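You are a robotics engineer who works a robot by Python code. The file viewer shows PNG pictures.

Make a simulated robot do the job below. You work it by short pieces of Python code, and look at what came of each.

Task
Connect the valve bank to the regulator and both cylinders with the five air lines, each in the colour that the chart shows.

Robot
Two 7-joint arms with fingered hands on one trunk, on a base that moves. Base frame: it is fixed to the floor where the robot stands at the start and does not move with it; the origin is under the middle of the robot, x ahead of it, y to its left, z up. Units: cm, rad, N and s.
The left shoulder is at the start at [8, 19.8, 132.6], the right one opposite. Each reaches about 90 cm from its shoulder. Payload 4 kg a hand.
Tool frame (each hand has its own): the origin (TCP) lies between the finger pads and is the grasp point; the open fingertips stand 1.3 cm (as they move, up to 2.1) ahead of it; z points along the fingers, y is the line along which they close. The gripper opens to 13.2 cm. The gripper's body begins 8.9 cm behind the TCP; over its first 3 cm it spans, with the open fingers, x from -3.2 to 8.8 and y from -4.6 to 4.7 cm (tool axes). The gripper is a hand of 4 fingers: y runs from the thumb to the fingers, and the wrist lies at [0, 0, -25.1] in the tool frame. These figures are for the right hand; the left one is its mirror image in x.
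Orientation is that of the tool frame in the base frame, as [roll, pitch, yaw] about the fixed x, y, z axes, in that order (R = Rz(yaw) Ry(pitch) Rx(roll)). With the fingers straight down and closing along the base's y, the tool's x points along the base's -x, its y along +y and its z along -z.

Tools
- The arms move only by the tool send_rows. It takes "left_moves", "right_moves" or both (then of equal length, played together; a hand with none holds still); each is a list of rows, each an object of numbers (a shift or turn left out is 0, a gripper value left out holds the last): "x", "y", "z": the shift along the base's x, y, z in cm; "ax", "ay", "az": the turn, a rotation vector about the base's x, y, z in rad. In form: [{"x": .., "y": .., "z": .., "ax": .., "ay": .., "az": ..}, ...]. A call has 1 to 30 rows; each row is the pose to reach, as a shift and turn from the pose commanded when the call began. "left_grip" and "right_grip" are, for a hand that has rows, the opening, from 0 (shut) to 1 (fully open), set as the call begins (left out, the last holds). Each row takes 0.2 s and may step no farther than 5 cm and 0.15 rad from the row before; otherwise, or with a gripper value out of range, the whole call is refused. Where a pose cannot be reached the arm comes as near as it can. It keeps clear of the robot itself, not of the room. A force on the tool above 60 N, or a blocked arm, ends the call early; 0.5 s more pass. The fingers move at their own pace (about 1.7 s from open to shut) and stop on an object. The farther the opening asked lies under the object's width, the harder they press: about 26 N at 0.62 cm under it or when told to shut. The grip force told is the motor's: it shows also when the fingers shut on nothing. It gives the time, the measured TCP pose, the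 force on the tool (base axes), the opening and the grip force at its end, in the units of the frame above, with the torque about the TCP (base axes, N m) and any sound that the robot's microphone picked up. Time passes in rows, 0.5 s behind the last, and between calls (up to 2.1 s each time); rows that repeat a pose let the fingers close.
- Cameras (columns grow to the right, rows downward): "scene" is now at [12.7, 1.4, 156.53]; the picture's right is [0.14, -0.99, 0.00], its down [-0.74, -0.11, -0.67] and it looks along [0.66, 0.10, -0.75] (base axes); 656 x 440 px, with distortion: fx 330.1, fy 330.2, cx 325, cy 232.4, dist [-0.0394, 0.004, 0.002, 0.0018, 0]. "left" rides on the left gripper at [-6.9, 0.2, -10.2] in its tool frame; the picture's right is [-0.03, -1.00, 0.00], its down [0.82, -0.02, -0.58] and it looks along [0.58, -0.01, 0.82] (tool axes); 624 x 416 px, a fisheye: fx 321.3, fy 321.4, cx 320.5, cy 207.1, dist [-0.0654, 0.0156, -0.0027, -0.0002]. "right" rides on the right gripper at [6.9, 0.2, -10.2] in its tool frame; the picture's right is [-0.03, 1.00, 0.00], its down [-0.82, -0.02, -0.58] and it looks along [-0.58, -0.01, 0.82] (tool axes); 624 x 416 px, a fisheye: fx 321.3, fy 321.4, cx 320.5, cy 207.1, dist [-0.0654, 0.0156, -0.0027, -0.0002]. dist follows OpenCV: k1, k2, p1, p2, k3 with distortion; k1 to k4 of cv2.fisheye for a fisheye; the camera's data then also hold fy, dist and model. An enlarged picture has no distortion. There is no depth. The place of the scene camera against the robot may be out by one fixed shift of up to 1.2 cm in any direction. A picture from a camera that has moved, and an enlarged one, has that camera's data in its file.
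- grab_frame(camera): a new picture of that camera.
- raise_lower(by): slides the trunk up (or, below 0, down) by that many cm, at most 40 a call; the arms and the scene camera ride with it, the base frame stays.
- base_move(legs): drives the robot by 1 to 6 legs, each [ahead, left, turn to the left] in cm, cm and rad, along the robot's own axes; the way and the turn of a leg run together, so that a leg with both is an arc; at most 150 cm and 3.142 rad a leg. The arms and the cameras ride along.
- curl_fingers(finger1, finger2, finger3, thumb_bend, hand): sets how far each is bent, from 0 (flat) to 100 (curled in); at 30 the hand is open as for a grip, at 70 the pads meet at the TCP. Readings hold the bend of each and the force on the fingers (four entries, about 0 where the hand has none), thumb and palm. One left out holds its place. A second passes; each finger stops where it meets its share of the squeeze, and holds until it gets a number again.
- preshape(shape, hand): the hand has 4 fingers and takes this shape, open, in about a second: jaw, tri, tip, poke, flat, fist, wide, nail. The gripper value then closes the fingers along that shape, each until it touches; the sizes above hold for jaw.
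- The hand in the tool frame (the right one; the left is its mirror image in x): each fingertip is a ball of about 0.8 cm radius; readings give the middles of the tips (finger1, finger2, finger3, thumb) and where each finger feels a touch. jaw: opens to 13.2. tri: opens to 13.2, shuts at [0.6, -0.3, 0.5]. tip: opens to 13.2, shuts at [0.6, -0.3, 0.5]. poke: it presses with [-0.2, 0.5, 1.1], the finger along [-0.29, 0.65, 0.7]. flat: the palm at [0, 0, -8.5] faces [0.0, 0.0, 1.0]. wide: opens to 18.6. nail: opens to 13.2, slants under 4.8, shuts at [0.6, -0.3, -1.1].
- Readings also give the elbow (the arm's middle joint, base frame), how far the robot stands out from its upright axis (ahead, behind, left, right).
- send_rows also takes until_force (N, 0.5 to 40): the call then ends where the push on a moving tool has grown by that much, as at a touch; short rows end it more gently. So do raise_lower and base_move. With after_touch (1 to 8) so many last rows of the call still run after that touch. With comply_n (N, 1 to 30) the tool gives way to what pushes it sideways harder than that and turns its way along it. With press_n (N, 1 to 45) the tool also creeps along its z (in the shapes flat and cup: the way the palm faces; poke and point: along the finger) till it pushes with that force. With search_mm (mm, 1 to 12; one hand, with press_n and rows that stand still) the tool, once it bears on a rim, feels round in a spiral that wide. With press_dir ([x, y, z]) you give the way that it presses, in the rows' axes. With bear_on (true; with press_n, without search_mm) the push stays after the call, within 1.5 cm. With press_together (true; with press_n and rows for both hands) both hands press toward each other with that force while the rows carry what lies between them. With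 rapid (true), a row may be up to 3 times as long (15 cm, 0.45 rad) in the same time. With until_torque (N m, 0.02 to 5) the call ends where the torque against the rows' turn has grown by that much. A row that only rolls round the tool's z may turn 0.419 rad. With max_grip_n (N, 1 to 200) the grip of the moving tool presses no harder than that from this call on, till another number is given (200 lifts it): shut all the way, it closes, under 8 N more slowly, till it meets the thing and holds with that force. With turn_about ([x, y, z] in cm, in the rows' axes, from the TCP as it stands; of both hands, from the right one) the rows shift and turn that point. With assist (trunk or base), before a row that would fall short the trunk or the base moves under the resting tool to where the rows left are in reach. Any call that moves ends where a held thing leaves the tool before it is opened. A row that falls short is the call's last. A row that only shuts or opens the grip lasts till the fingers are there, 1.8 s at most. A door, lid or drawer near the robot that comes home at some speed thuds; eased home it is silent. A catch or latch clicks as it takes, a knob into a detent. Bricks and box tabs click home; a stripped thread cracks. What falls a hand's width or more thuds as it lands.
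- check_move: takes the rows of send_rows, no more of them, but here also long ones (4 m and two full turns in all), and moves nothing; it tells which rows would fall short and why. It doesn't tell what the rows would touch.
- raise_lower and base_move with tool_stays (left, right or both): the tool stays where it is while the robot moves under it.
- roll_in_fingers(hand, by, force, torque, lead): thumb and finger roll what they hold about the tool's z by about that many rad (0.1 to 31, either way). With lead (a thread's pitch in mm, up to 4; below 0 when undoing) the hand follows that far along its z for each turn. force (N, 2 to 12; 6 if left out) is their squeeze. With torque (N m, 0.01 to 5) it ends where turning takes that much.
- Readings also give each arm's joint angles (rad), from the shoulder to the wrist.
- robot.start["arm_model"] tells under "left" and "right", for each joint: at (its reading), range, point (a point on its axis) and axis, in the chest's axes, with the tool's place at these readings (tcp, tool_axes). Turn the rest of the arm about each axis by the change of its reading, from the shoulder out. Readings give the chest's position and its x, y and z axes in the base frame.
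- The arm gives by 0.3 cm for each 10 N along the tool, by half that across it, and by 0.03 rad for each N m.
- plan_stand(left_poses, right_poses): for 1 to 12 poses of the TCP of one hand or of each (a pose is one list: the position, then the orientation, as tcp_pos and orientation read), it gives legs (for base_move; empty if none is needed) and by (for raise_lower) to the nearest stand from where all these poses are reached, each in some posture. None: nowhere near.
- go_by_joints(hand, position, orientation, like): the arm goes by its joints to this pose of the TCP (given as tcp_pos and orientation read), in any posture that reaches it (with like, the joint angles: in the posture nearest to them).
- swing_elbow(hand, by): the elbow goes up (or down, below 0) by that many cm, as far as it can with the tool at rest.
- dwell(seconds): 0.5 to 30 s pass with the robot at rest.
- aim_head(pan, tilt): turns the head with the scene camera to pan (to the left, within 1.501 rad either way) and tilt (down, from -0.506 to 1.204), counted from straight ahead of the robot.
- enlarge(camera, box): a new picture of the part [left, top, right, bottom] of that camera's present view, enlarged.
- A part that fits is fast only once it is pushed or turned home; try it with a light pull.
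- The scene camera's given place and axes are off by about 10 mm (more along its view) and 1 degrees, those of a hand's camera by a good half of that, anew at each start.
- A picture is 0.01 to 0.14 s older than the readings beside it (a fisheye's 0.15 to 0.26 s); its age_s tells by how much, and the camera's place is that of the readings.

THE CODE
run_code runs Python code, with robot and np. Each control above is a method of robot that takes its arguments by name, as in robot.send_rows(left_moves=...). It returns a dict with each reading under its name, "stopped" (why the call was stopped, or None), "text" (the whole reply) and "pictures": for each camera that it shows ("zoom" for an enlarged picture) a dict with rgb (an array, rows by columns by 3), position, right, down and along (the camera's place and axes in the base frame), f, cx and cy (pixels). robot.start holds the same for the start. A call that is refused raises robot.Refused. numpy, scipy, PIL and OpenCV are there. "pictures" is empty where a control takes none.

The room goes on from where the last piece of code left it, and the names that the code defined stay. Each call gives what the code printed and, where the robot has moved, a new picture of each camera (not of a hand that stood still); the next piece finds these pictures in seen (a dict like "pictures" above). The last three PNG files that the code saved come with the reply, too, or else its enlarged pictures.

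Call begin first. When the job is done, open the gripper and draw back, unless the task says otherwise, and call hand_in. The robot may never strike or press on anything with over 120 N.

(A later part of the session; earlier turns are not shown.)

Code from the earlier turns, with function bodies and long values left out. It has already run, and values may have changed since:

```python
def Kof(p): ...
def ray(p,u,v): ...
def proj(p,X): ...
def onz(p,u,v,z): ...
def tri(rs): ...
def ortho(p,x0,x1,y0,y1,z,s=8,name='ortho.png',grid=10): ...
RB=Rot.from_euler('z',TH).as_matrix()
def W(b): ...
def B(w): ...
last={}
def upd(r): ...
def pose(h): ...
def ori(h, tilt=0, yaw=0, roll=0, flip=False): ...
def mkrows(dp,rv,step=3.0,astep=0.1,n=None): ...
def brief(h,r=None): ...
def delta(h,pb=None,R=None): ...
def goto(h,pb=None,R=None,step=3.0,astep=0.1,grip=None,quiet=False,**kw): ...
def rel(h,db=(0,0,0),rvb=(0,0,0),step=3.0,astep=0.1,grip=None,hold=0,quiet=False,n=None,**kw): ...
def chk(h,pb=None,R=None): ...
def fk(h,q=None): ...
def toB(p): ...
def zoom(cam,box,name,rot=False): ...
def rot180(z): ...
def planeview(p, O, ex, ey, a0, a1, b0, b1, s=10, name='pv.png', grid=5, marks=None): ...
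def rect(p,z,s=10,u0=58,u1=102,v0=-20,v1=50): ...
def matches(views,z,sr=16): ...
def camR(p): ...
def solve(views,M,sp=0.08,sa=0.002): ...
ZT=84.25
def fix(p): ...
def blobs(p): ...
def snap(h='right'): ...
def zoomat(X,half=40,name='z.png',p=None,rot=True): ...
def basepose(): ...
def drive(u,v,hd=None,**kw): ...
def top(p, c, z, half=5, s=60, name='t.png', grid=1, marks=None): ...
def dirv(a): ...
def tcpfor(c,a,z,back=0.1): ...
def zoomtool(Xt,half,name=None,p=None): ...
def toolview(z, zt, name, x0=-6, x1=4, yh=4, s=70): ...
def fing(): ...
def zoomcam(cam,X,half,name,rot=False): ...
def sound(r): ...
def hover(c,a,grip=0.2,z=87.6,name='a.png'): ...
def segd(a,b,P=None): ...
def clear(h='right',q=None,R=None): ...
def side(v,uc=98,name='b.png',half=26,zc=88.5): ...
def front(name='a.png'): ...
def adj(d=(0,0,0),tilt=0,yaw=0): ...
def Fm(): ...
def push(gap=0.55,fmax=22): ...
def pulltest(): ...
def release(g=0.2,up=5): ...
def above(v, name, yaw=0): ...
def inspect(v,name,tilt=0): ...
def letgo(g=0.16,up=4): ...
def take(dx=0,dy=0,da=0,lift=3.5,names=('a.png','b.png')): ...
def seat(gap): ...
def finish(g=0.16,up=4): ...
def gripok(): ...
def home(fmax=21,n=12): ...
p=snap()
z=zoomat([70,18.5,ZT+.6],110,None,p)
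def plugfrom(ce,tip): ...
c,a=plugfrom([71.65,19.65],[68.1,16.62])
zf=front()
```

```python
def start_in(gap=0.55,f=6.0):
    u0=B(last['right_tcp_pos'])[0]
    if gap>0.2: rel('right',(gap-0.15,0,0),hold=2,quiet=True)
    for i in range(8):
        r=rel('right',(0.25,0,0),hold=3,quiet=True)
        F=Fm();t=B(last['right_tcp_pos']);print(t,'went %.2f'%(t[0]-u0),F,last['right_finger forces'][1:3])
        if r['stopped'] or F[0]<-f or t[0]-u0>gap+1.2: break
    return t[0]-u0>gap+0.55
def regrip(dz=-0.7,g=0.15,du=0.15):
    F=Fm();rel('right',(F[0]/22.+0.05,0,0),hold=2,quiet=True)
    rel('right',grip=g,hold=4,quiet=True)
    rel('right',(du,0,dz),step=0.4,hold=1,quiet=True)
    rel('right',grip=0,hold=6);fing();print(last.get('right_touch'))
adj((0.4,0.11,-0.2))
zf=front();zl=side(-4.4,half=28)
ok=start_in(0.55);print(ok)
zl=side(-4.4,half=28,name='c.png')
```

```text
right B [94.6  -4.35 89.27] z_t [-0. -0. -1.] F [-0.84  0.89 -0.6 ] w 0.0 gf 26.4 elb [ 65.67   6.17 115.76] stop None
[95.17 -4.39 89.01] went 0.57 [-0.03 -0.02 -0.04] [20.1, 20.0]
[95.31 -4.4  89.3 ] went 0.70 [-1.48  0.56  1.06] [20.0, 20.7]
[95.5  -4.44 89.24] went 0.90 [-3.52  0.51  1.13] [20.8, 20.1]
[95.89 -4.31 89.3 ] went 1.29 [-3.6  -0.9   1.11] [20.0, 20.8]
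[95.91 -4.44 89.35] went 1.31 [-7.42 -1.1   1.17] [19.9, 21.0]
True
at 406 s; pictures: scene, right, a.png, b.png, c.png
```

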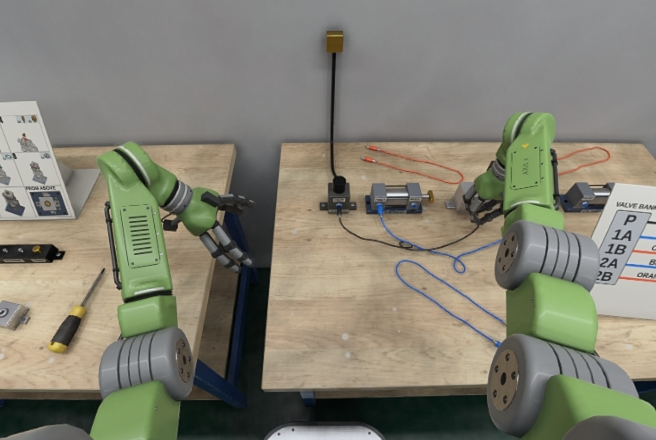

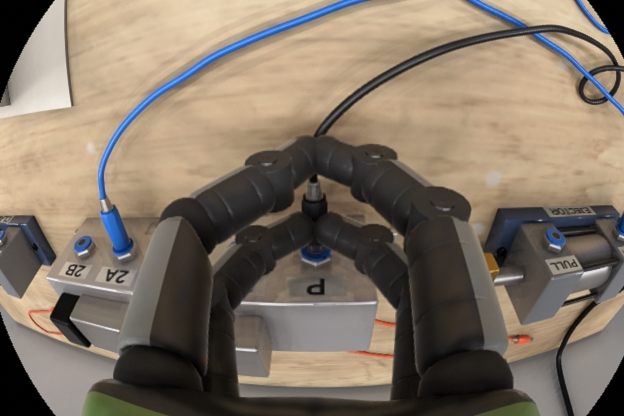

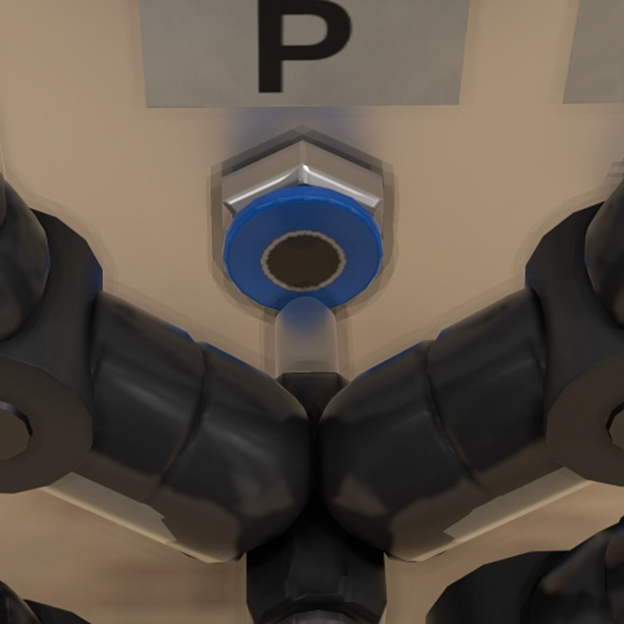

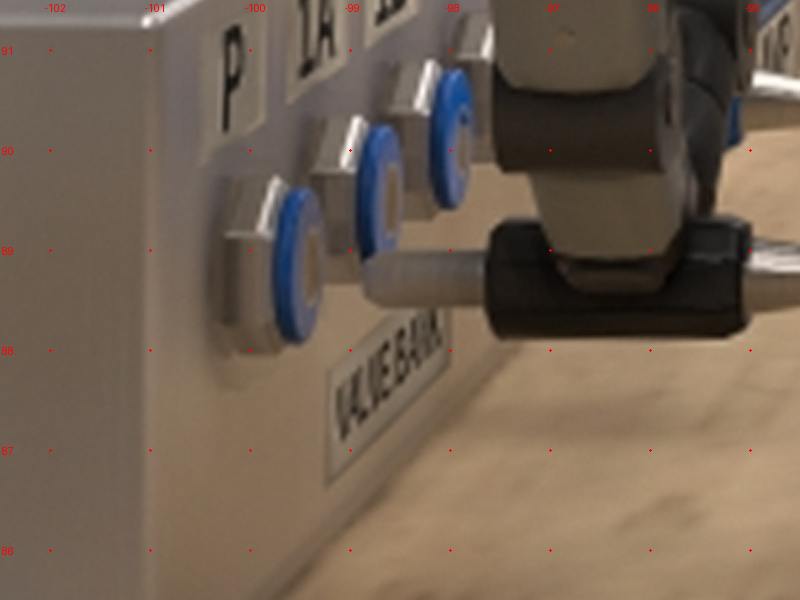

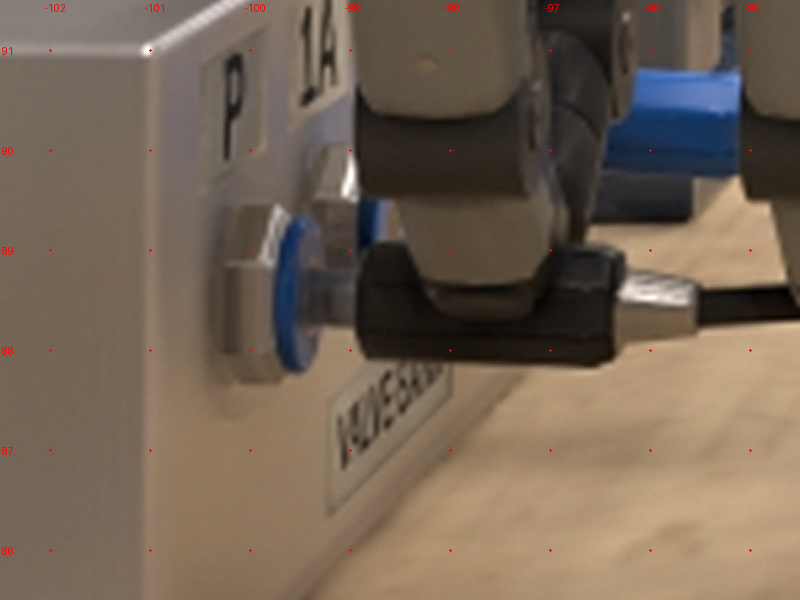

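```python
regrip(-0.7,du=0.05)
if gripok():
    ok=home();print(ok)
    if ok: finish(g=0.16)
zf=zoomat([98.6,-4.4,88.2],55,'a.png');zl=side(-4.4,half=28)
```

```text
right B [95.83 -4.49 88.55] z_t [ 0.  0. -1.] F [-0.19  0.58 -0.4 ] w 0.0 gf 25.8 elb [ 66.81   5.88 116.38] stop None
   ["right joints allow a turn about the tool's z of: [2.443, -3.665]"]
ff [0.0, 23.0, 23.3, 0.0, 0.0, 0.0] tips [[1.77, 0.5, 0.57], [-1.78, 1.01, 0.41], [-1.75, -1.05, 0.56], [1.83, -0.2, 0.36]] bend [71.0, 69.0, 68.0, 70.0]
[None, [-1.8, 0.51, 0.41], [-1.94, -0.73, 0.46], None]
[95.87 -4.53 88.56] went 0.04 [-5.04  0.33 -0.12] [] [23.4, 23.3]
[96.02 -4.39 88.56] went 0.19 [-10.04   0.7    0.22] [] [23.8, 23.3]
[96.04 -4.45 88.48] went 0.21 [-13.28   0.62   1.31] [] [24.0, 23.5]
[96.56 -4.45 88.53] went 0.72 [-10.97  -0.08   0.57] [] [23.5, 23.7]
[96.59 -4.46 88.51] went 0.75 [-14.26  -0.17   1.37] [] [23.9, 23.6]
[96.49 -4.37 88.44] went 0.66 [-21.43  -0.21   2.91] [] [23.6, 24.4]
True
eased [-2.21 -1.2   0.26]
pull [96.47 -4.39 88.67] [ 3.75  0.21 -0.05]
home [96.63 -4.36 88.54] [-17.67  -0.     2.53]
eased [ 0.69  0.27 -0.05]
ff [0.0, 0.1, 0.0, 0.1, 0.0, 0.0] tips [[1.75, 1.76, 0.48], [-1.82, 1.91, 0.5], [-1.78, -1.86, 0.64], [1.88, -1.9, 0.5]] bend [64.0, 63.0, 64.0, 64.0]
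right B [96.38 -4.37 92.67] z_t [-0. -0. -1.] F [-0.24 -0.44 -0.6 ] w 2.08 gf 0.1 elb [ 67.09   5.95 118.13] stop None
   ["right joints allow a turn about the tool's z of: [2.618, -3.491]"]
at 428 s; pictures: scene, right, a.png, b.png
```

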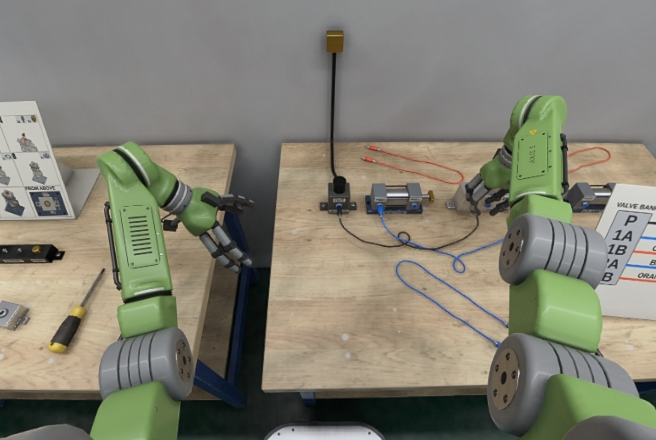

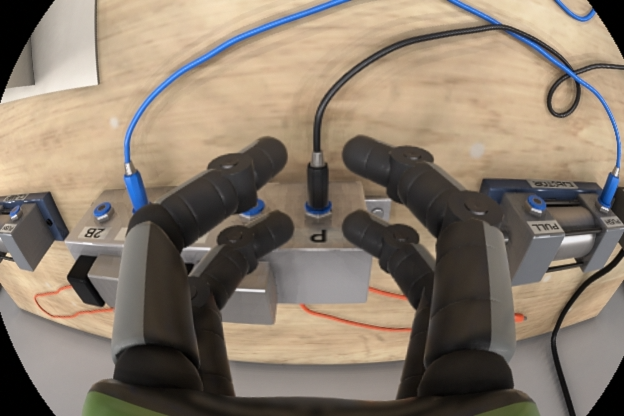

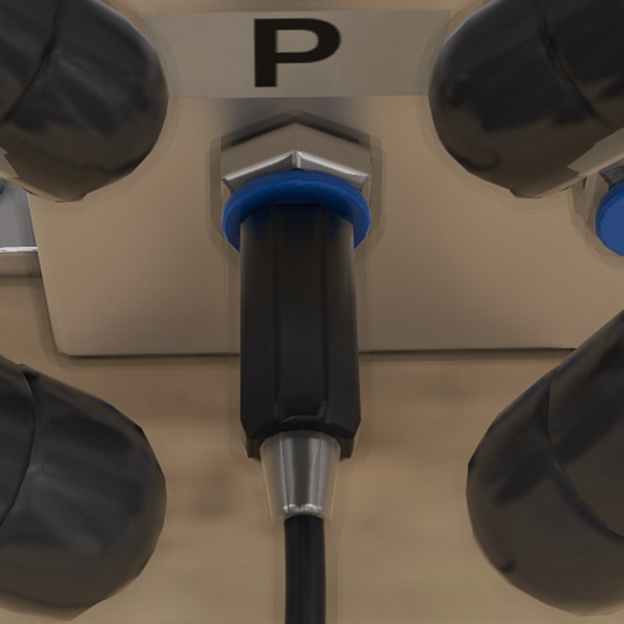

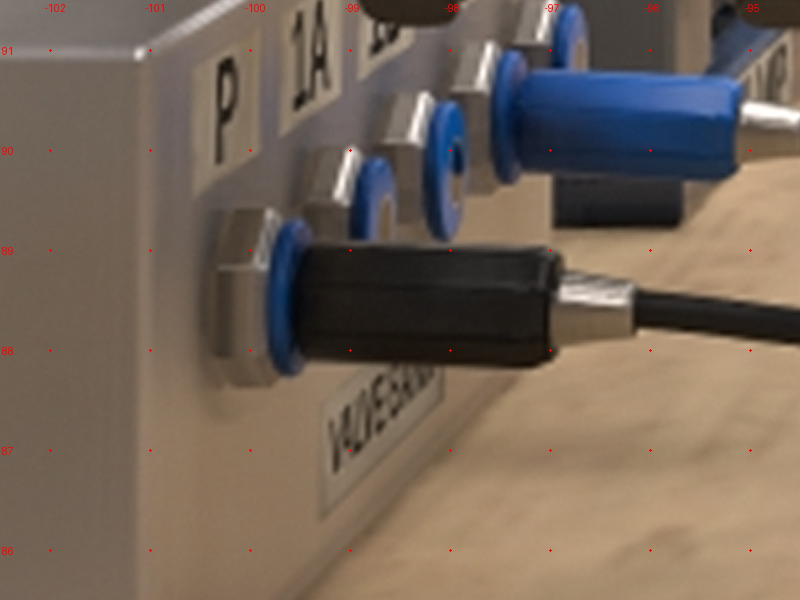

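```python
goto('right',[88,-2,97],ori('right',0,0),step=2,grip=0.3,quiet=True)
goto('right',[76,0,96],ori('right',0,-70),step=2,astep=0.14,quiet=True)
goto('right',[72.5,-1.5,93],ori('right',0,-133),astep=0.14);print(clear())
upd(robot.dwell(seconds=0.5))
p=snap();z=zoomat([68,-6,ZT+.6],110,None,p);top(z,[68,-5],ZT+.6,half=5,s=60,name='b.png')
```

```text
right B [72.57 -1.68 92.76] z_t [ 0.  0. -1.] F [-0.82 -0.62 -0.8 ] w 3.84 gf 0.0 elb [ 47.14  11.82 106.43] stop None
   ["right joints allow a turn about the tool's z of: [0.873, -5.411]"]
{'l2': np.float64(38.1), 'elb': np.float64(30.3), 'fore': np.float64(20.4), 'wrist': np.float64(17.1), 'hand': np.float64(13.0), 'cam': np.float64(21.8)}
at 435 s; pictures: scene, right, b.png
```

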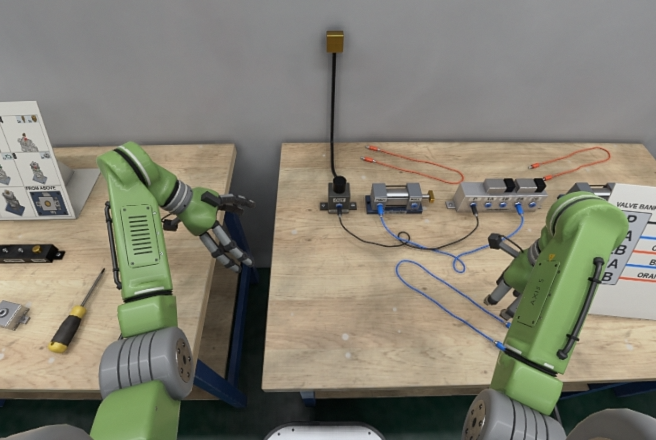

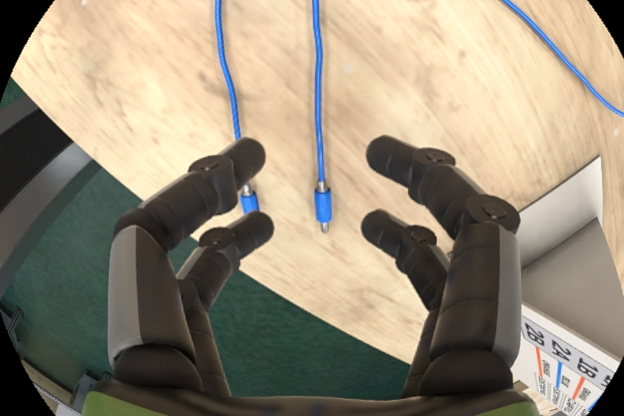

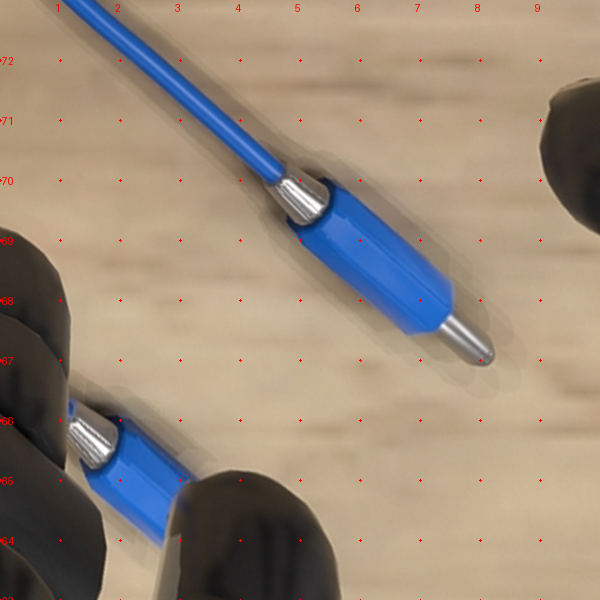

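```python
c,a=plugfrom([70.1,-4.6],[66.97,-8.2]);print(c,a)
hover(c,a,grip=0.18,name='c.png')
zz=take(lift=5)
```

```text
[68.68 -6.24] -131.0051463390239
right B [69.95 -4.82 87.68] z_t [-0. -0. -1.] F [-0.55  0.32 -0.2 ] w 2.42 gf 0.0 elb [ 46.04  11.97 103.2 ] stop None
touch [69.87 -4.77 85.45] True
gf 17.5
ff [0.2, 11.8, 13.2, 0.1, 0.0, 0.1] tips [[1.79, 0.72, 0.55], [-1.81, 0.97, 0.25], [-1.84, -0.92, 0.27], [1.93, -0.07, 0.57]] bend [70.0, 70.0, 70.0, 70.0]
touch [69.99 -4.72 85.49] True
gf 4.9
ff [0.1, 6.0, 6.8, 0.0, 0.0, 0.0] tips [[1.85, 0.49, 0.4], [-1.87, 0.95, 0.56], [-1.93, -1.18, 0.47], [1.89, -0.52, 0.34]] bend [72.0, 70.0, 68.0, 71.0]
touch [69.97 -4.74 85.39] True
gf 10.0
ff [0.0, 11.8, 10.4, 0.0, 0.0, 0.1] tips [[1.84, 0.61, 0.54], [-1.77, 0.79, 0.34], [-1.89, -0.92, 0.3], [1.81, -0.09, 0.48]] bend [70.0, 71.0, 70.0, 70.0]
no firm grip
at 456 s; pictures: scene, right, c.png, a.png
```

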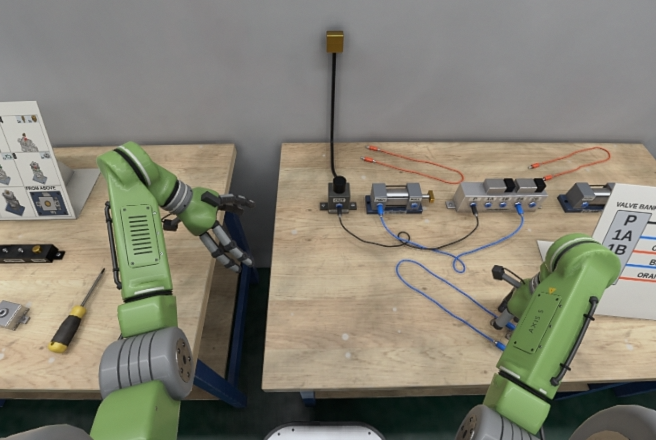

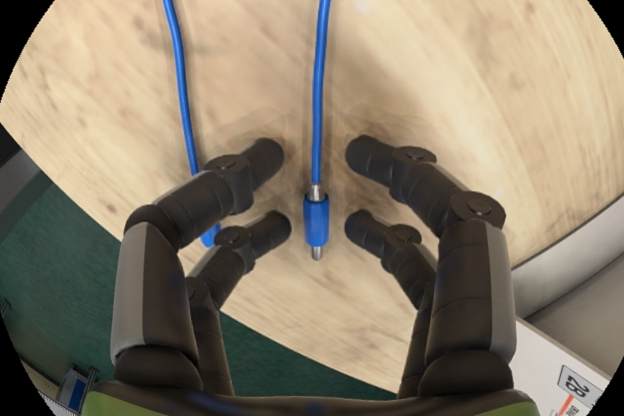

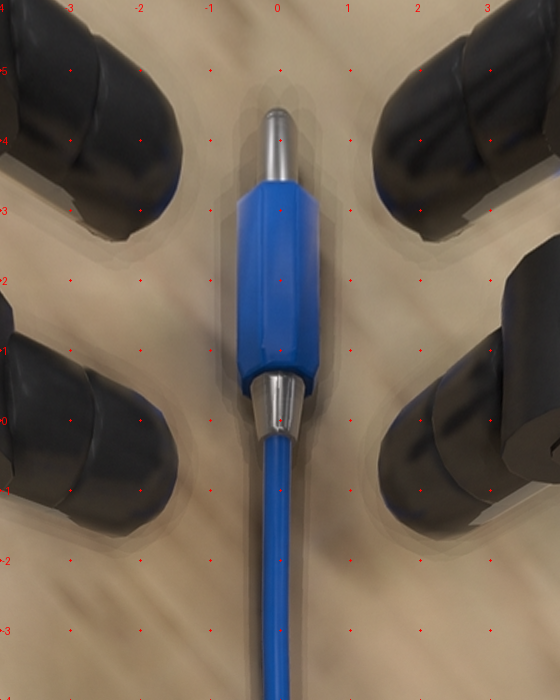

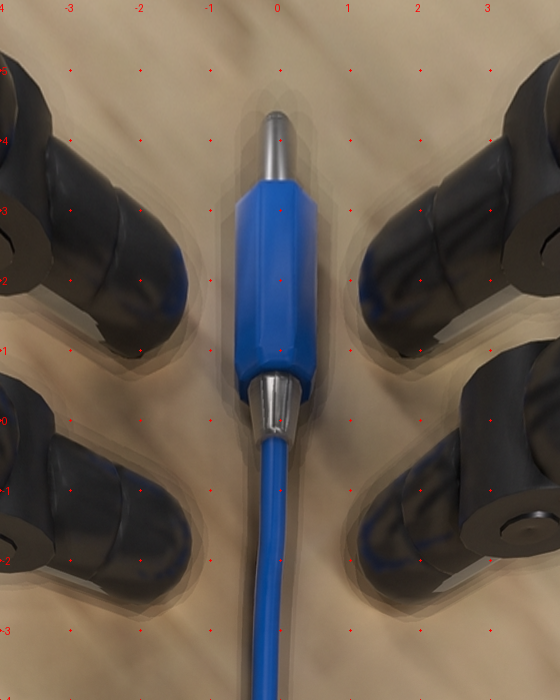

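```python
def take(dx=0,dy=0,da=0,lift=3.5,names=('a.png','b.png'),need=9,pre=0.15,tries=4):
    t,R=pose('right');Rb=RB.T@R
    d=-Rb[:,0]*dx+Rb[:,1]*dy;d[2]=86.4-t[2]
    rel('right',d,(0,0,np.radians(da)),quiet=True,step=1)
    for k in range(tries):
        r=upd(robot.send_rows(right_moves=mkrows(np.array([0,0,-1.5 if k==0 else -1.0]),np.zeros(3),n=8),until_force=4));print('touch',B(last['right_tcp_pos']),bool(r['stopped']))
        zz=zoomtool([-0.5,0,0.6],110);toolview(zz,0.6,names[0])
        if pre: rel('right',(0,0,-pre),hold=2,quiet=True);print('pressed',Fm())
        rel('right',grip=0,hold=7,quiet=True);print('gf',last['right_gripper_force'],Fm());fing();print(last.get('right_touch'))
        if min(last['right_finger forces'][1:3])>need: break
        rel('right',(0,0,0.3),grip=0.18,hold=4,quiet=True)
    else:
        print('no firm grip');return None
    rel('right',(0,0,lift),step=0.7,quiet=True);brief('right');fing()
    zz=zoomtool([-0.5,0,0.6],110);toolview(zz,1.0,names[1]);return zz
zz=take(dx=-0.15,lift=5)
```

```text
touch [70.06 -4.72 85.46] True
pressed [-0.01 -0.25  4.09]
gf 26.4 [ 0.49 -0.38  4.48]
ff [0.1, 22.6, 21.2, 0.0, 0.1, 0.0] tips [[1.82, 0.35, 0.58], [-1.81, 0.9, 0.33], [-1.82, -0.98, 0.47], [1.73, -0.31, 0.49]] bend [71.0, 70.0, 70.0, 70.0]
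[None, [-1.86, 0.42, 0.45], [-1.84, -0.64, 0.56], None]
right B [69.92 -4.53 90.25] z_t [-0. -0. -1.] F [-0.54  0.22  0.  ] w 0.04 gf 26.0 elb [ 46.45  11.64 104.69] stop None
ff [0.1, 20.7, 20.8, 0.1, 0.0, 0.0] tips [[1.77, 0.46, 0.61], [-1.74, 0.67, 0.35], [-1.85, -0.83, 0.46], [1.84, -0.24, 0.4]] bend [71.0, 71.0, 70.0, 70.0]
at 464 s; pictures: scene, right, a.png, b.png
```

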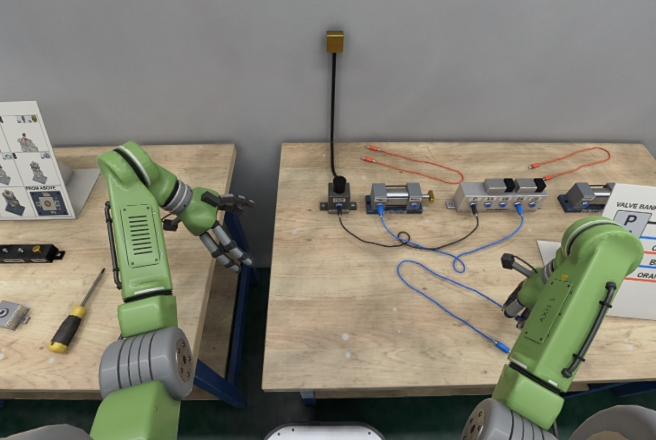

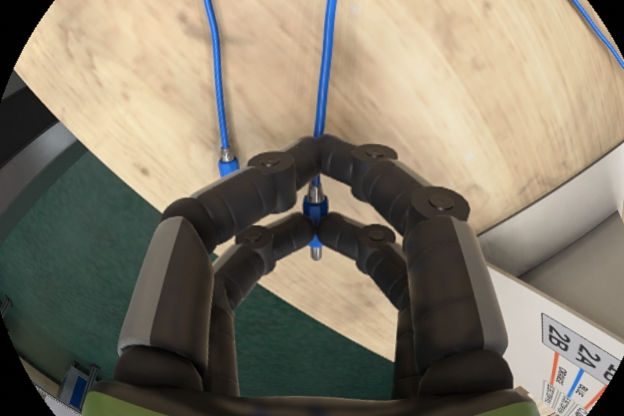

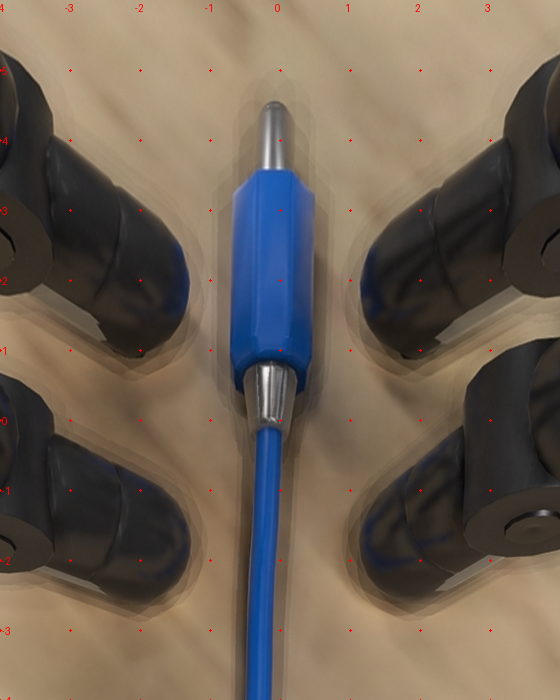

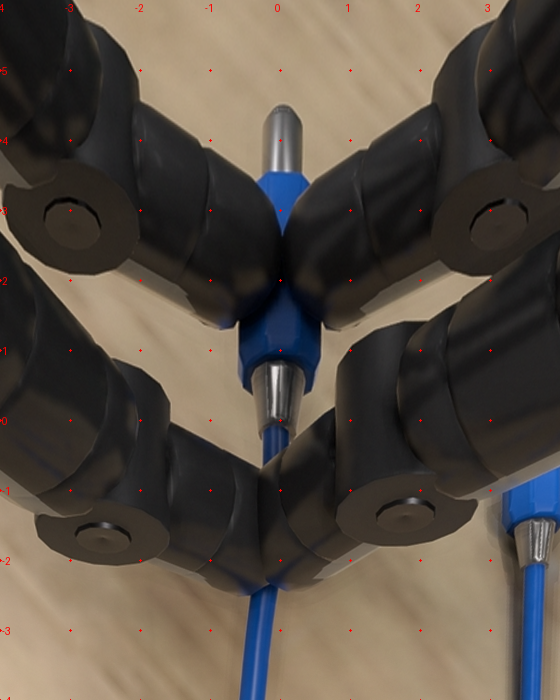

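```python
goto('right',[74,-6,96],ori('right',0,-70),step=2,astep=0.1,quiet=True)
goto('right',[86,-8,95],ori('right',0,0),step=2,astep=0.1);fing();print(clear())
goto('right',[93,-8.4,91],ori('right',0,0),step=1.5,quiet=True)
goto('right',[94,-8.4,89.3],ori('right',0,0),step=1);print(clear())
goto('left',[88,45,104],ori('left',33,-85))
upd(robot.dwell(seconds=0.5))
zf=front();print(zf['tcp']);zl=side(-8.4,half=28)
```

```text
right B [86.06 -7.99 95.11] z_t [-0.01  0.   -1.  ] F [-0.75 -0.41  0.1 ] w 0.04 gf 26.0 elb [ 59.3    5.7  114.72] stop None
   ["right joints allow a turn about the tool's z of: [3.142, -3.316]"]
ff [0.0, 20.1, 20.5, 0.1, 0.0, 0.0] tips [[1.86, 0.34, 0.62], [-1.81, 0.73, 0.43], [-1.85, -0.83, 0.46], [1.93, -0.05, 0.35]] bend [71.0, 71.0, 70.0, 70.0]
{'l2': np.float64(29.5), 'elb': np.float64(20.9), 'fore': np.float64(10.8), 'wrist': np.float64(6.8), 'hand': np.float64(6.2), 'cam': np.float64(10.5)}
right B [93.92 -8.35 89.3 ] z_t [ 0. -0. -1.] F [ 0.83 -0.18 -0.1 ] w 0.04 gf 26.0 elb [ 65.27   4.02 115.4 ] stop None
   ["right joints allow a turn about the tool's z of: [2.618, -3.491]"]
{'l2': np.float64(24.9), 'elb': np.float64(16.7), 'fore': np.float64(9.2), 'wrist': np.float64(7.9), 'hand': np.float64(8.2), 'cam': np.float64(9.6)}
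left B [ 88.04  45.09 104.09] z_t [ 0.05 -0.54 -0.84] F [ 0.49  0.07 -0.4 ] w 13.23 gf 0.1 elb [ 59.08  56.47 111.16] stop None
   ["left joints allow a turn about the tool's z of: [2.269, -3.84]"]
[93.87 -8.44 89.27]
at 475 s; pictures: scene, right, left, a.png, b.png
```

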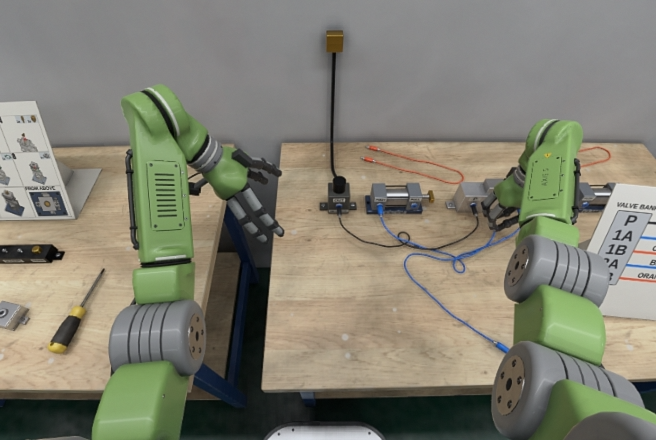

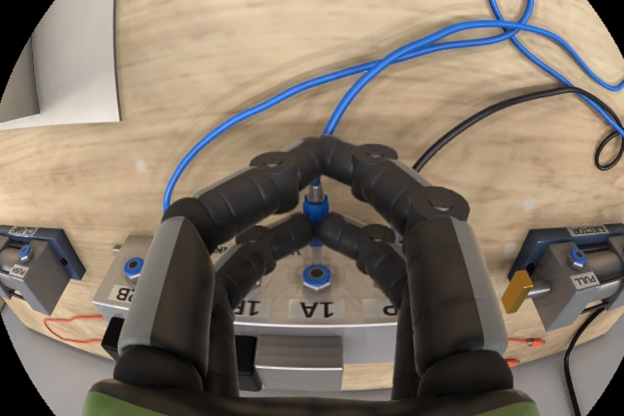

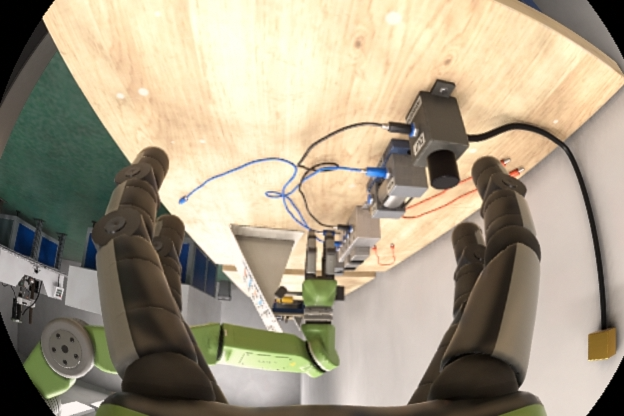

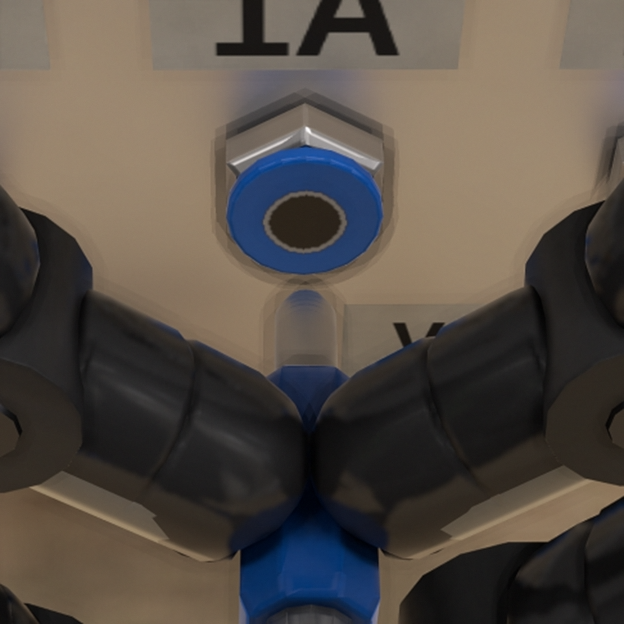

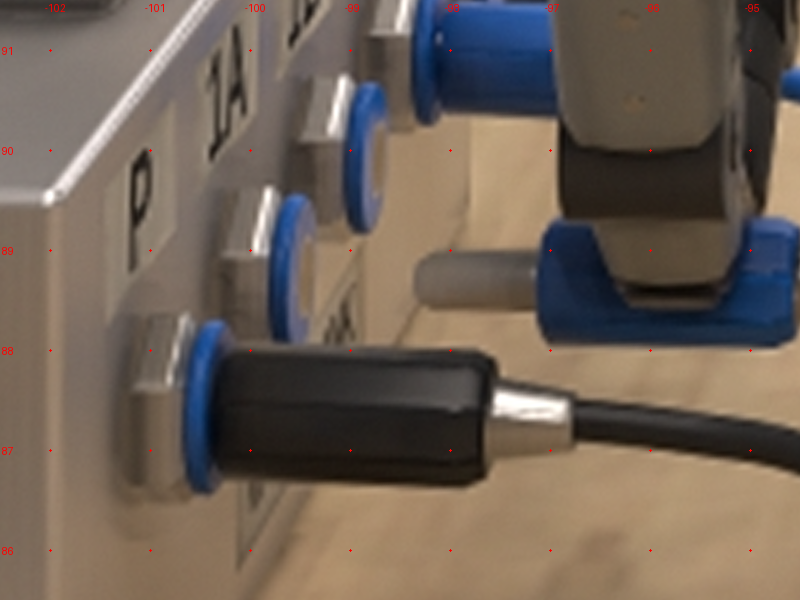

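```python
adj((0.5,0,0.07))
ok=start_in(0.55);print(ok)
zl=side(-8.4,half=28,name='c.png')
if ok:
    regrip(-0.65,g=0.14,du=0.05)
    if gripok():
        ok=home();print(ok)
        if ok: finish(g=0.14)
zf=zoomat([98.6,-8.4,88.2],80,'a.png');zl=side(-8.4,half=28)
```

```text
right B [94.48 -8.49 89.34] z_t [ 0. -0. -1.] F [0.08 0.82 0.  ] w 0.04 gf 26.2 elb [ 65.75   4.2  115.89] stop None
[95.08 -8.59 89.41] went 0.60 [-0.04 -0.03 -0.41] [20.4, 20.5]
[95.4  -8.49 89.39] went 0.92 [0.12 0.28 0.04] [20.1, 19.8]
[95.4  -8.53 89.33] went 0.93 [-1.65  1.31  0.18] [21.3, 19.7]
[95.74 -8.53 89.48] went 1.26 [-4.44  0.95 -0.76] [20.6, 20.0]
[95.82 -8.45 89.38] went 1.34 [-5.94  1.53 -0.77] [21.3, 19.7]
[95.91 -8.39 89.37] went 1.43 [-9.22  0.59  0.34] [20.7, 20.5]
True
right B [95.99 -8.47 88.71] z_t [ 0.   -0.01 -1.  ] F [ 1.06 -1.06 -0.2 ] w 0.0 gf 26.2 elb [ 67.56   3.98 116.78] stop None
   ["right joints allow a turn about the tool's z of: [2.443, -3.491]"]
ff [0.0, 24.5, 24.9, 0.0, 0.0, 0.0] tips [[1.83, 0.48, 0.52], [-1.81, 1.09, 0.51], [-1.8, -1.01, 0.5], [1.8, -0.36, 0.57]] bend [71.0, 69.0, 69.0, 70.0]
[None, [-1.86, 0.55, 0.52], [-1.92, -0.58, 0.47], None]
[96.02 -8.47 88.71] went 0.03 [-2.66 -0.62  0.09] [] [24.7, 24.8]
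[96.01 -8.41 88.71] went 0.02 [-8.07 -0.55  0.25] [] [24.8, 24.7]
[96.27 -8.46 88.74] went 0.28 [-12.03  -0.62   0.2 ] [] [24.8, 24.9]
[96.58 -8.41 88.69] went 0.59 [-10.23  -1.94  -0.08] [] [24.3, 26.0]
[96.62 -8.45 88.69] went 0.63 [-13.55  -1.37  -0.18] [] [24.9, 25.3]
[96.68 -8.47 88.62] went 0.69 [-19.15  -0.39   0.89] [] [25.2, 25.3]
[96.72 -8.49 88.6 ] went 0.73 [-25.21   0.11   1.93] [] [25.5, 25.3]
True
eased [-1.72 -2.72 -1.81]
pull [96.57 -8.55 88.73] [ 3.07 -1.11 -0.12]
home [96.77 -8.56 88.7 ] [-20.6   -0.7    1.68]
eased [ 0.38 -0.67 -3.27]
ff [0.1, 0.0, 0.1, 0.0, 0.0, 0.0] tips [[1.89, 1.69, 0.5], [-1.83, 1.79, 0.5], [-1.77, -1.76, 0.41], [1.92, -1.68, 0.49]] bend [65.0, 64.0, 64.0, 64.0]
right B [96.43 -8.64 92.98] z_t [ 0. -0. -1.] F [-0.57  0.42 -0.3 ] w 1.96 gf 0.1 elb [ 67.75   3.61 118.73] stop None
   ["right joints allow a turn about the tool's z of: [2.618, -3.491]"]
at 506 s; pictures: scene, right, c.png, a.png, b.png
```

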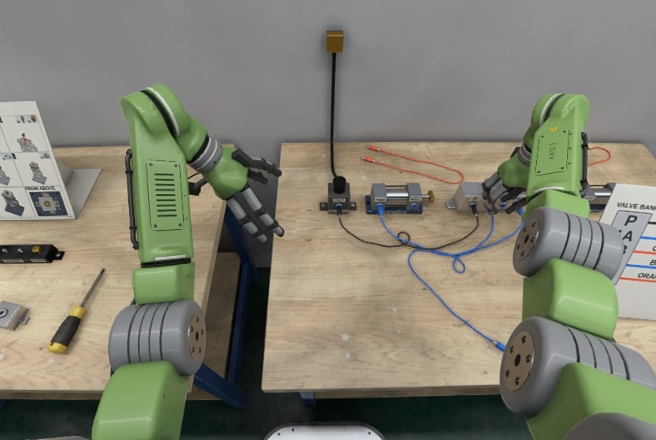

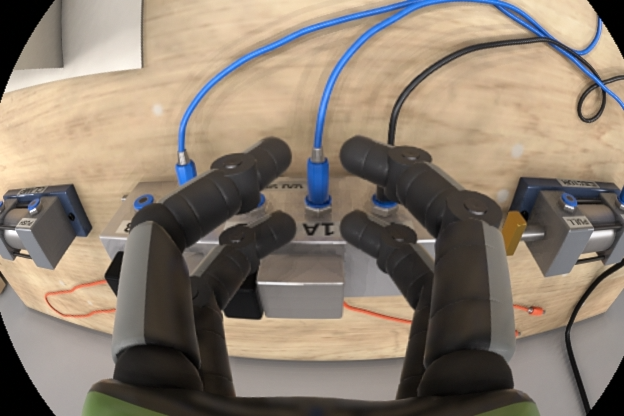

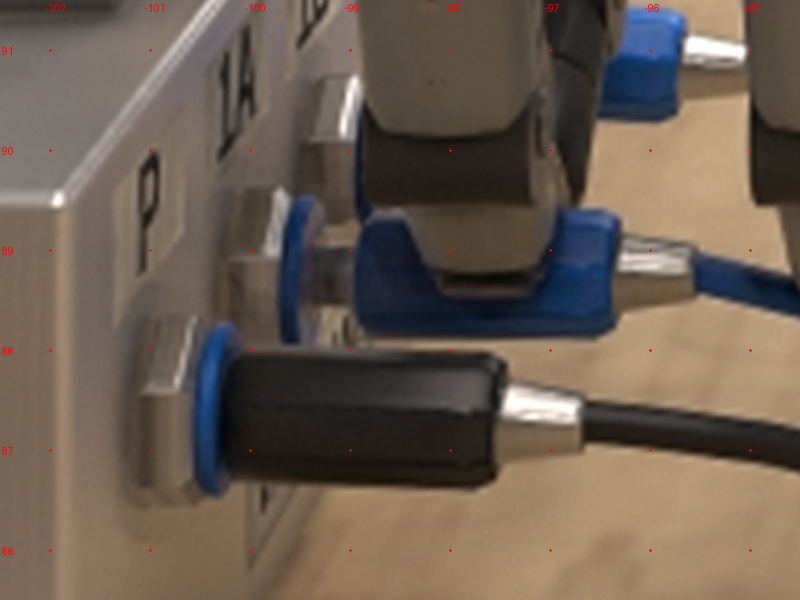

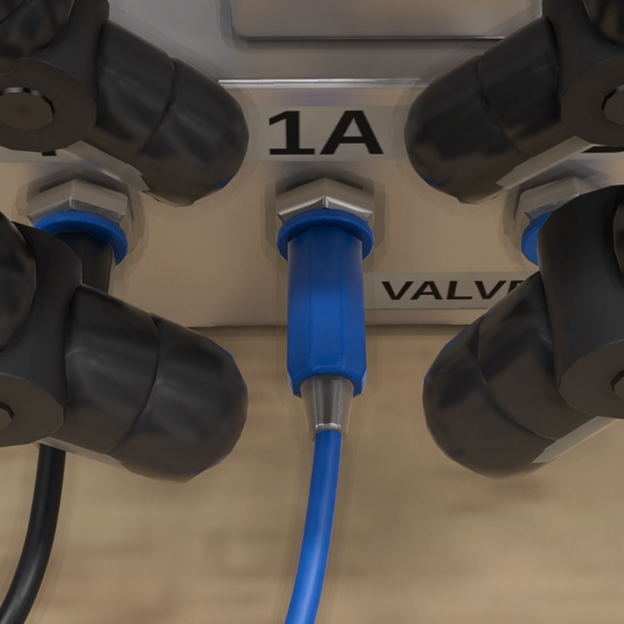

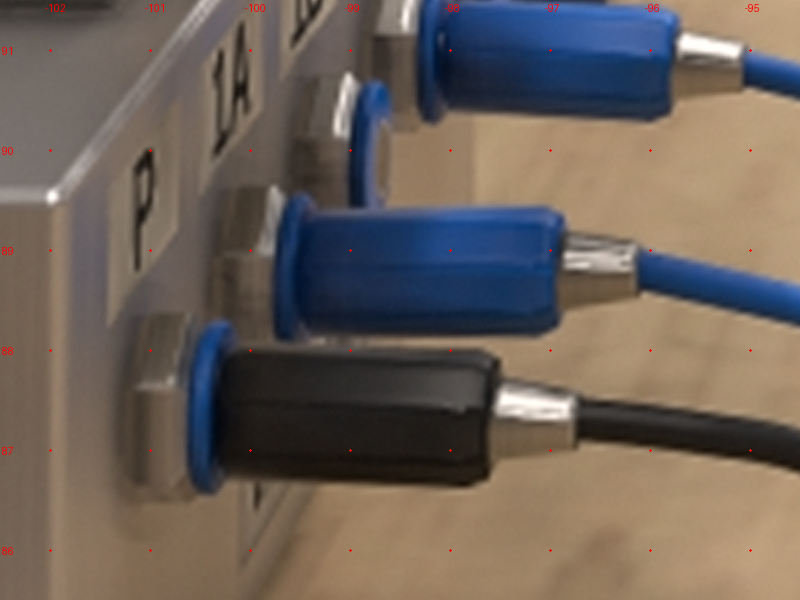

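```python
goto('right',[86,-4,97],ori('right',0,0),step=2,grip=0.3,quiet=True)
print(last['trunk travel left (down, up)'])
r=upd(robot.raise_lower(by=last['trunk travel left (down, up)'][1]-0.2,tool_stays='both'));brief('right',r);print(last['chest position'])
goto('right',[74,2,96],ori('right',0,-70),step=2,astep=0.14,quiet=True)
goto('right',[68.5,1.5,93],ori('right',0,-133),astep=0.14);print(clear())
upd(robot.dwell(seconds=0.5))
p=snap();z=zoomat([64.5,-2.7,ZT+.6],110,None,p);top(z,[65,-2],ZT+.6,half=5,s=60,name='b.png')
```

```text
[-72.4, 11.6]
right B [86.29 -3.82 96.71] z_t [-0. -0. -1.] F [-0.26  0.37 -0.2 ] w 4.0 gf 0.0 elb [ 58.47   8.12 115.66] stop None
   ['right hand out of reach, approached as far as the arm can: row 1']
[38.2, 29.74, 132.97]
right B [68.43  1.39 92.94] z_t [ 0. -0. -1.] F [-0.28  0.56 -0.4 ] w 4.0 gf 0.0 elb [ 41.99  14.84 109.  ] stop None
   ["right joints allow a turn about the tool's z of: [0.873, 0.0]"]
{'l2': np.float64(43.7), 'elb': np.float64(35.6), 'fore': np.float64(24.9), 'wrist': np.float64(21.5), 'hand': np.float64(17.0), 'cam': np.float64(25.5)}
at 517 s; pictures: scene, right, b.png
```

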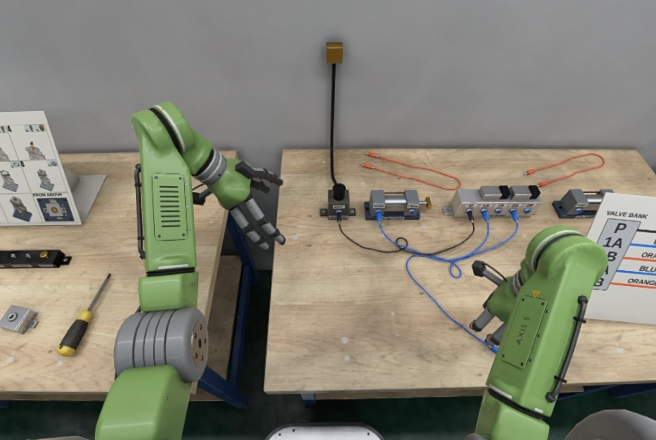

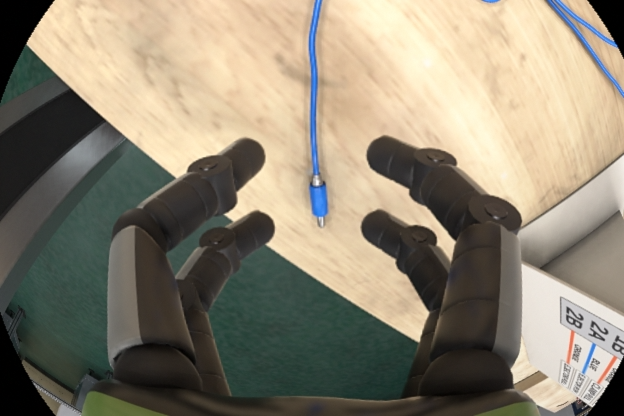

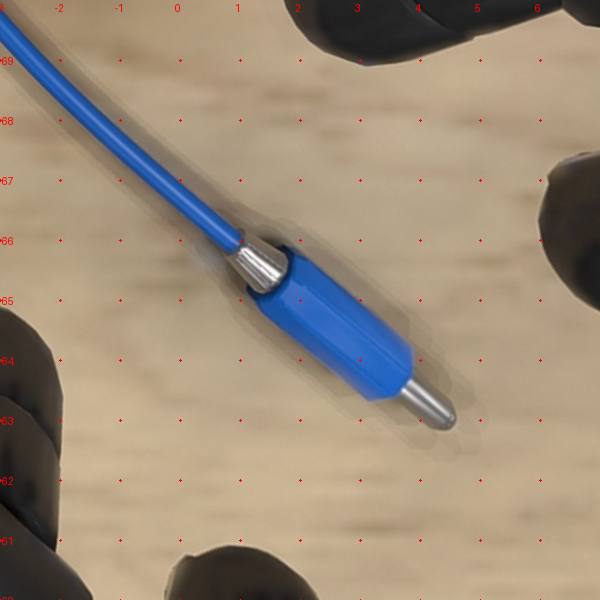

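```python
r=upd(robot.raise_lower(by=last['trunk travel left (down, up)'][1]-0.2));brief('right',r);print(last['chest position'])
def hview(z,zw,name,x0=-4,x1=6,yh=4,s=70):
    Rt=z['Rt'];f=-Rt[:,0].copy();f[2]=0;f/=np.linalg.norm(f);rt=np.cross(f,[0,0,1.])
    O=z['tcp'].copy();O[2]=zw
    return planeview(z,O,rt,f,-yh,yh,x0,x1,s=s,name=name,grid=1)
def hover(c,a,grip=0.18,z=87.8,name='c.png',tilt=0):
    goto('right',tcpfor(c,a,z,back=0.2+0.011*tilt),ori('right',tilt,a),grip=grip,step=2,quiet=True)
    upd(robot.dwell(seconds=0.5));brief('right')
    zz=zoomtool([-0.5,0,2.8],110);hview(zz,ZT+0.6,name);return zz
def take(dx=0,dy=0,da=0,lift=3.5,names=('a.png','b.png'),need=9,pre=0.15,tries=4):
    t,R=pose('right');Rb=RB.T@R
    d=-Rb[:,0]*dx+Rb[:,1]*dy;d[2]=86.6-t[2]
    rel('right',d,(0,0,np.radians(da)),quiet=True,step=1)
    for k in range(tries):
        r=upd(robot.send_rows(right_moves=mkrows(np.array([0,0,-1.7 if k==0 else -1.0]),np.zeros(3),n=9),until_force=4));print('touch',B(last['right_tcp_pos']),bool(r['stopped']))
        zz=zoomtool([-0.5,0,0.6],110);hview(zz,ZT+0.6,names[0])
        if pre: rel('right',(0,0,-pre),hold=2,quiet=True);print('pressed',Fm())
        rel('right',grip=0,hold=7,quiet=True);print('gf',last['right_gripper_force'],Fm());fing();print(last.get('right_touch'))
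        if min(last['right_finger forces'][1:3])>need: break
        rel('right',(0,0,0.3),grip=0.18,hold=4,quiet=True)
    else:
        print('no firm grip');return None
    rel('right',(0,0,lift),step=0.7,quiet=True);brief('right');fing()
    zz=zoomtool([-0.5,0,0.6],110);hview(zz,zz['tcp'][2]-1.1,names[1]);return zz
c,a=plugfrom([65.92,-0.9],[62.88,-4.55]);print(c,a)
goto('right',tcpfor(c,a,93),ori('right',-8,a))
hover(c,a,tilt=-8)
```

```text
right B [ 68.45   1.49 101.62] z_t [ 0. -0. -1.] F [ 0.23 -0.17  0.9 ] w 4.0 gf 0.1 elb [ 42.08  14.82 117.42] stop None
[38.11, 29.74, 142.59]
[64.54 -2.55] -129.79012748630146
right B [65.73 -1.24 92.94] z_t [ 0.09  0.11 -0.99] F [-0.85 -0.43  0.1 ] w 4.0 gf 0.0 elb [ 40.03  15.71 113.4 ] stop None
   ["right joints allow a turn about the tool's z of: [0.698, -1.745]"]
right B [65.73 -1.   88.05] z_t [ 0.09  0.1  -0.99] F [0.48 0.88 1.6 ] w 2.44 gf 0.1 elb [ 39.95  16.11 112.22] stop None
at 521 s; pictures: scene, right, left, c.png
```

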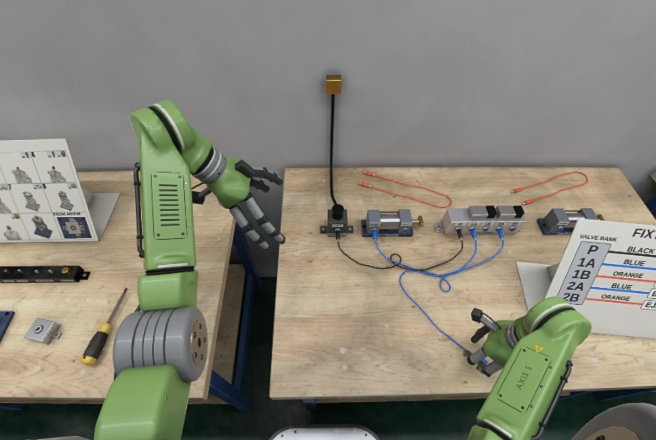

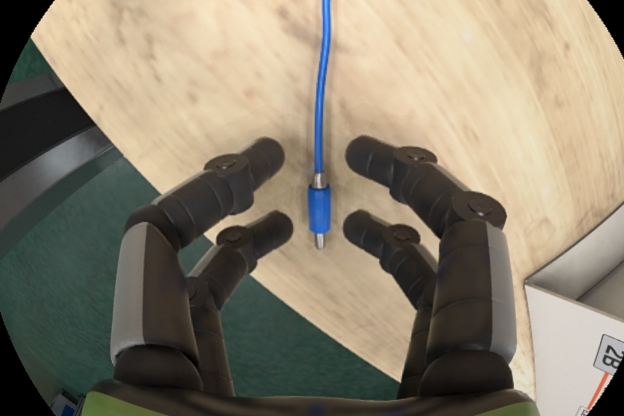

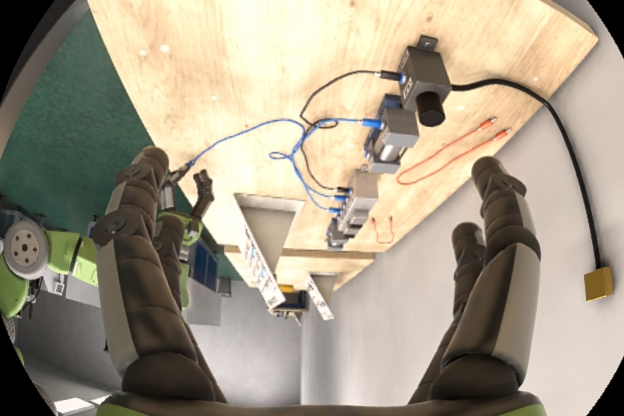

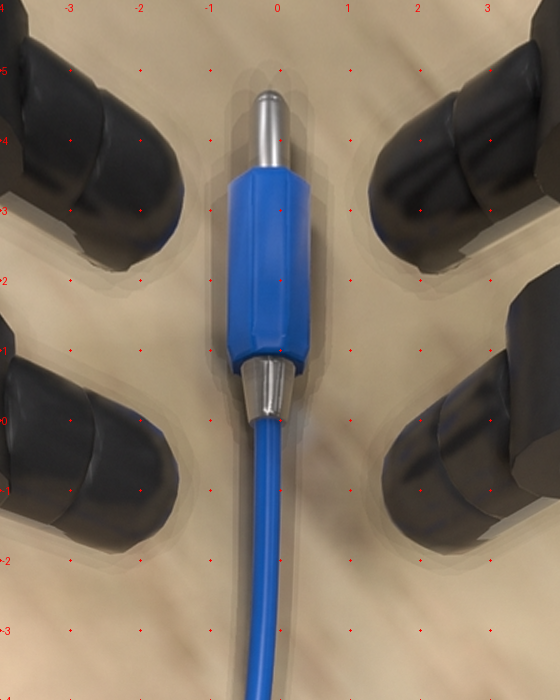

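```python
zz=take(dx=0.15,dy=0.15,lift=5)
if zz is not None:
    goto('right',[70,-3,96],ori('right',-8,-80),step=2,astep=0.1,quiet=True)
    goto('right',[82,-5,98],ori('right',-8,0),step=2,astep=0.1);fing();print(clear())
```

```text
touch [65.8  -1.26 85.87] True
pressed [0.27 0.51 3.6 ]
gf 4.9 [-0.41  0.24  5.55]
ff [0.0, 6.2, 6.8, 0.1, 0.0, 0.0] tips [[1.76, 0.43, 0.47], [-1.85, 0.75, 0.37], [-1.74, -1.03, 0.46], [1.91, -0.78, 0.45]] bend [71.0, 70.0, 69.0, 70.0]
[None, [-1.86, 0.34, 0.8], [-1.79, -0.63, 0.75], None]
touch [65.83 -1.19 85.73] True
pressed [ 0.3  -0.75  1.37]
gf 23.8 [ 0.14 -0.11  4.51]
ff [0.0, 21.1, 21.1, 0.1, 0.0, 0.1] tips [[1.84, 0.45, 0.41], [-1.84, 0.69, 0.32], [-1.8, -0.92, 0.3], [1.84, -0.44, 0.36]] bend [71.0, 71.0, 70.0, 73.0]
[None, [-1.94, 0.48, 0.92], [-2.09, -0.56, 0.85], None]
right B [65.75 -1.19 90.66] z_t [ 0.09  0.1  -0.99] F [ 0.52 -0.13  0.4 ] w 0.13 gf 25.8 elb [ 40.11  15.75 112.62] stop None
ff [0.0, 19.7, 19.6, 0.0, 0.1, 0.1] tips [[1.84, 0.45, 0.41], [-1.77, 0.63, 0.41], [-1.8, -0.83, 0.43], [1.83, -0.38, 0.34]] bend [71.0, 71.0, 70.0, 73.0]
right B [82.26 -5.18 98.07] z_t [-0.14  0.   -0.99] F [-0.87 -0.94  0.4 ] w 0.13 gf 26.0 elb [ 57.32   7.72 122.55] stop None
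   ["right joints allow a turn about the tool's z of: [3.142, -3.491]"]
ff [0.0, 19.5, 19.7, 0.0, 0.0, 0.0] tips [[1.84, 0.45, 0.41], [-1.77, 0.63, 0.41], [-1.8, -0.83, 0.43], [1.83, -0.38, 0.34]] bend [71.0, 71.0, 70.0, 73.0]
{'l2': np.float64(35.0), 'elb': np.float64(26.0), 'fore': np.float64(15.0), 'wrist': np.float64(10.8), 'hand': np.float64(8.9), 'cam': np.float64(15.3)}
at 540 s; pictures: scene, right, a.png, b.png
```

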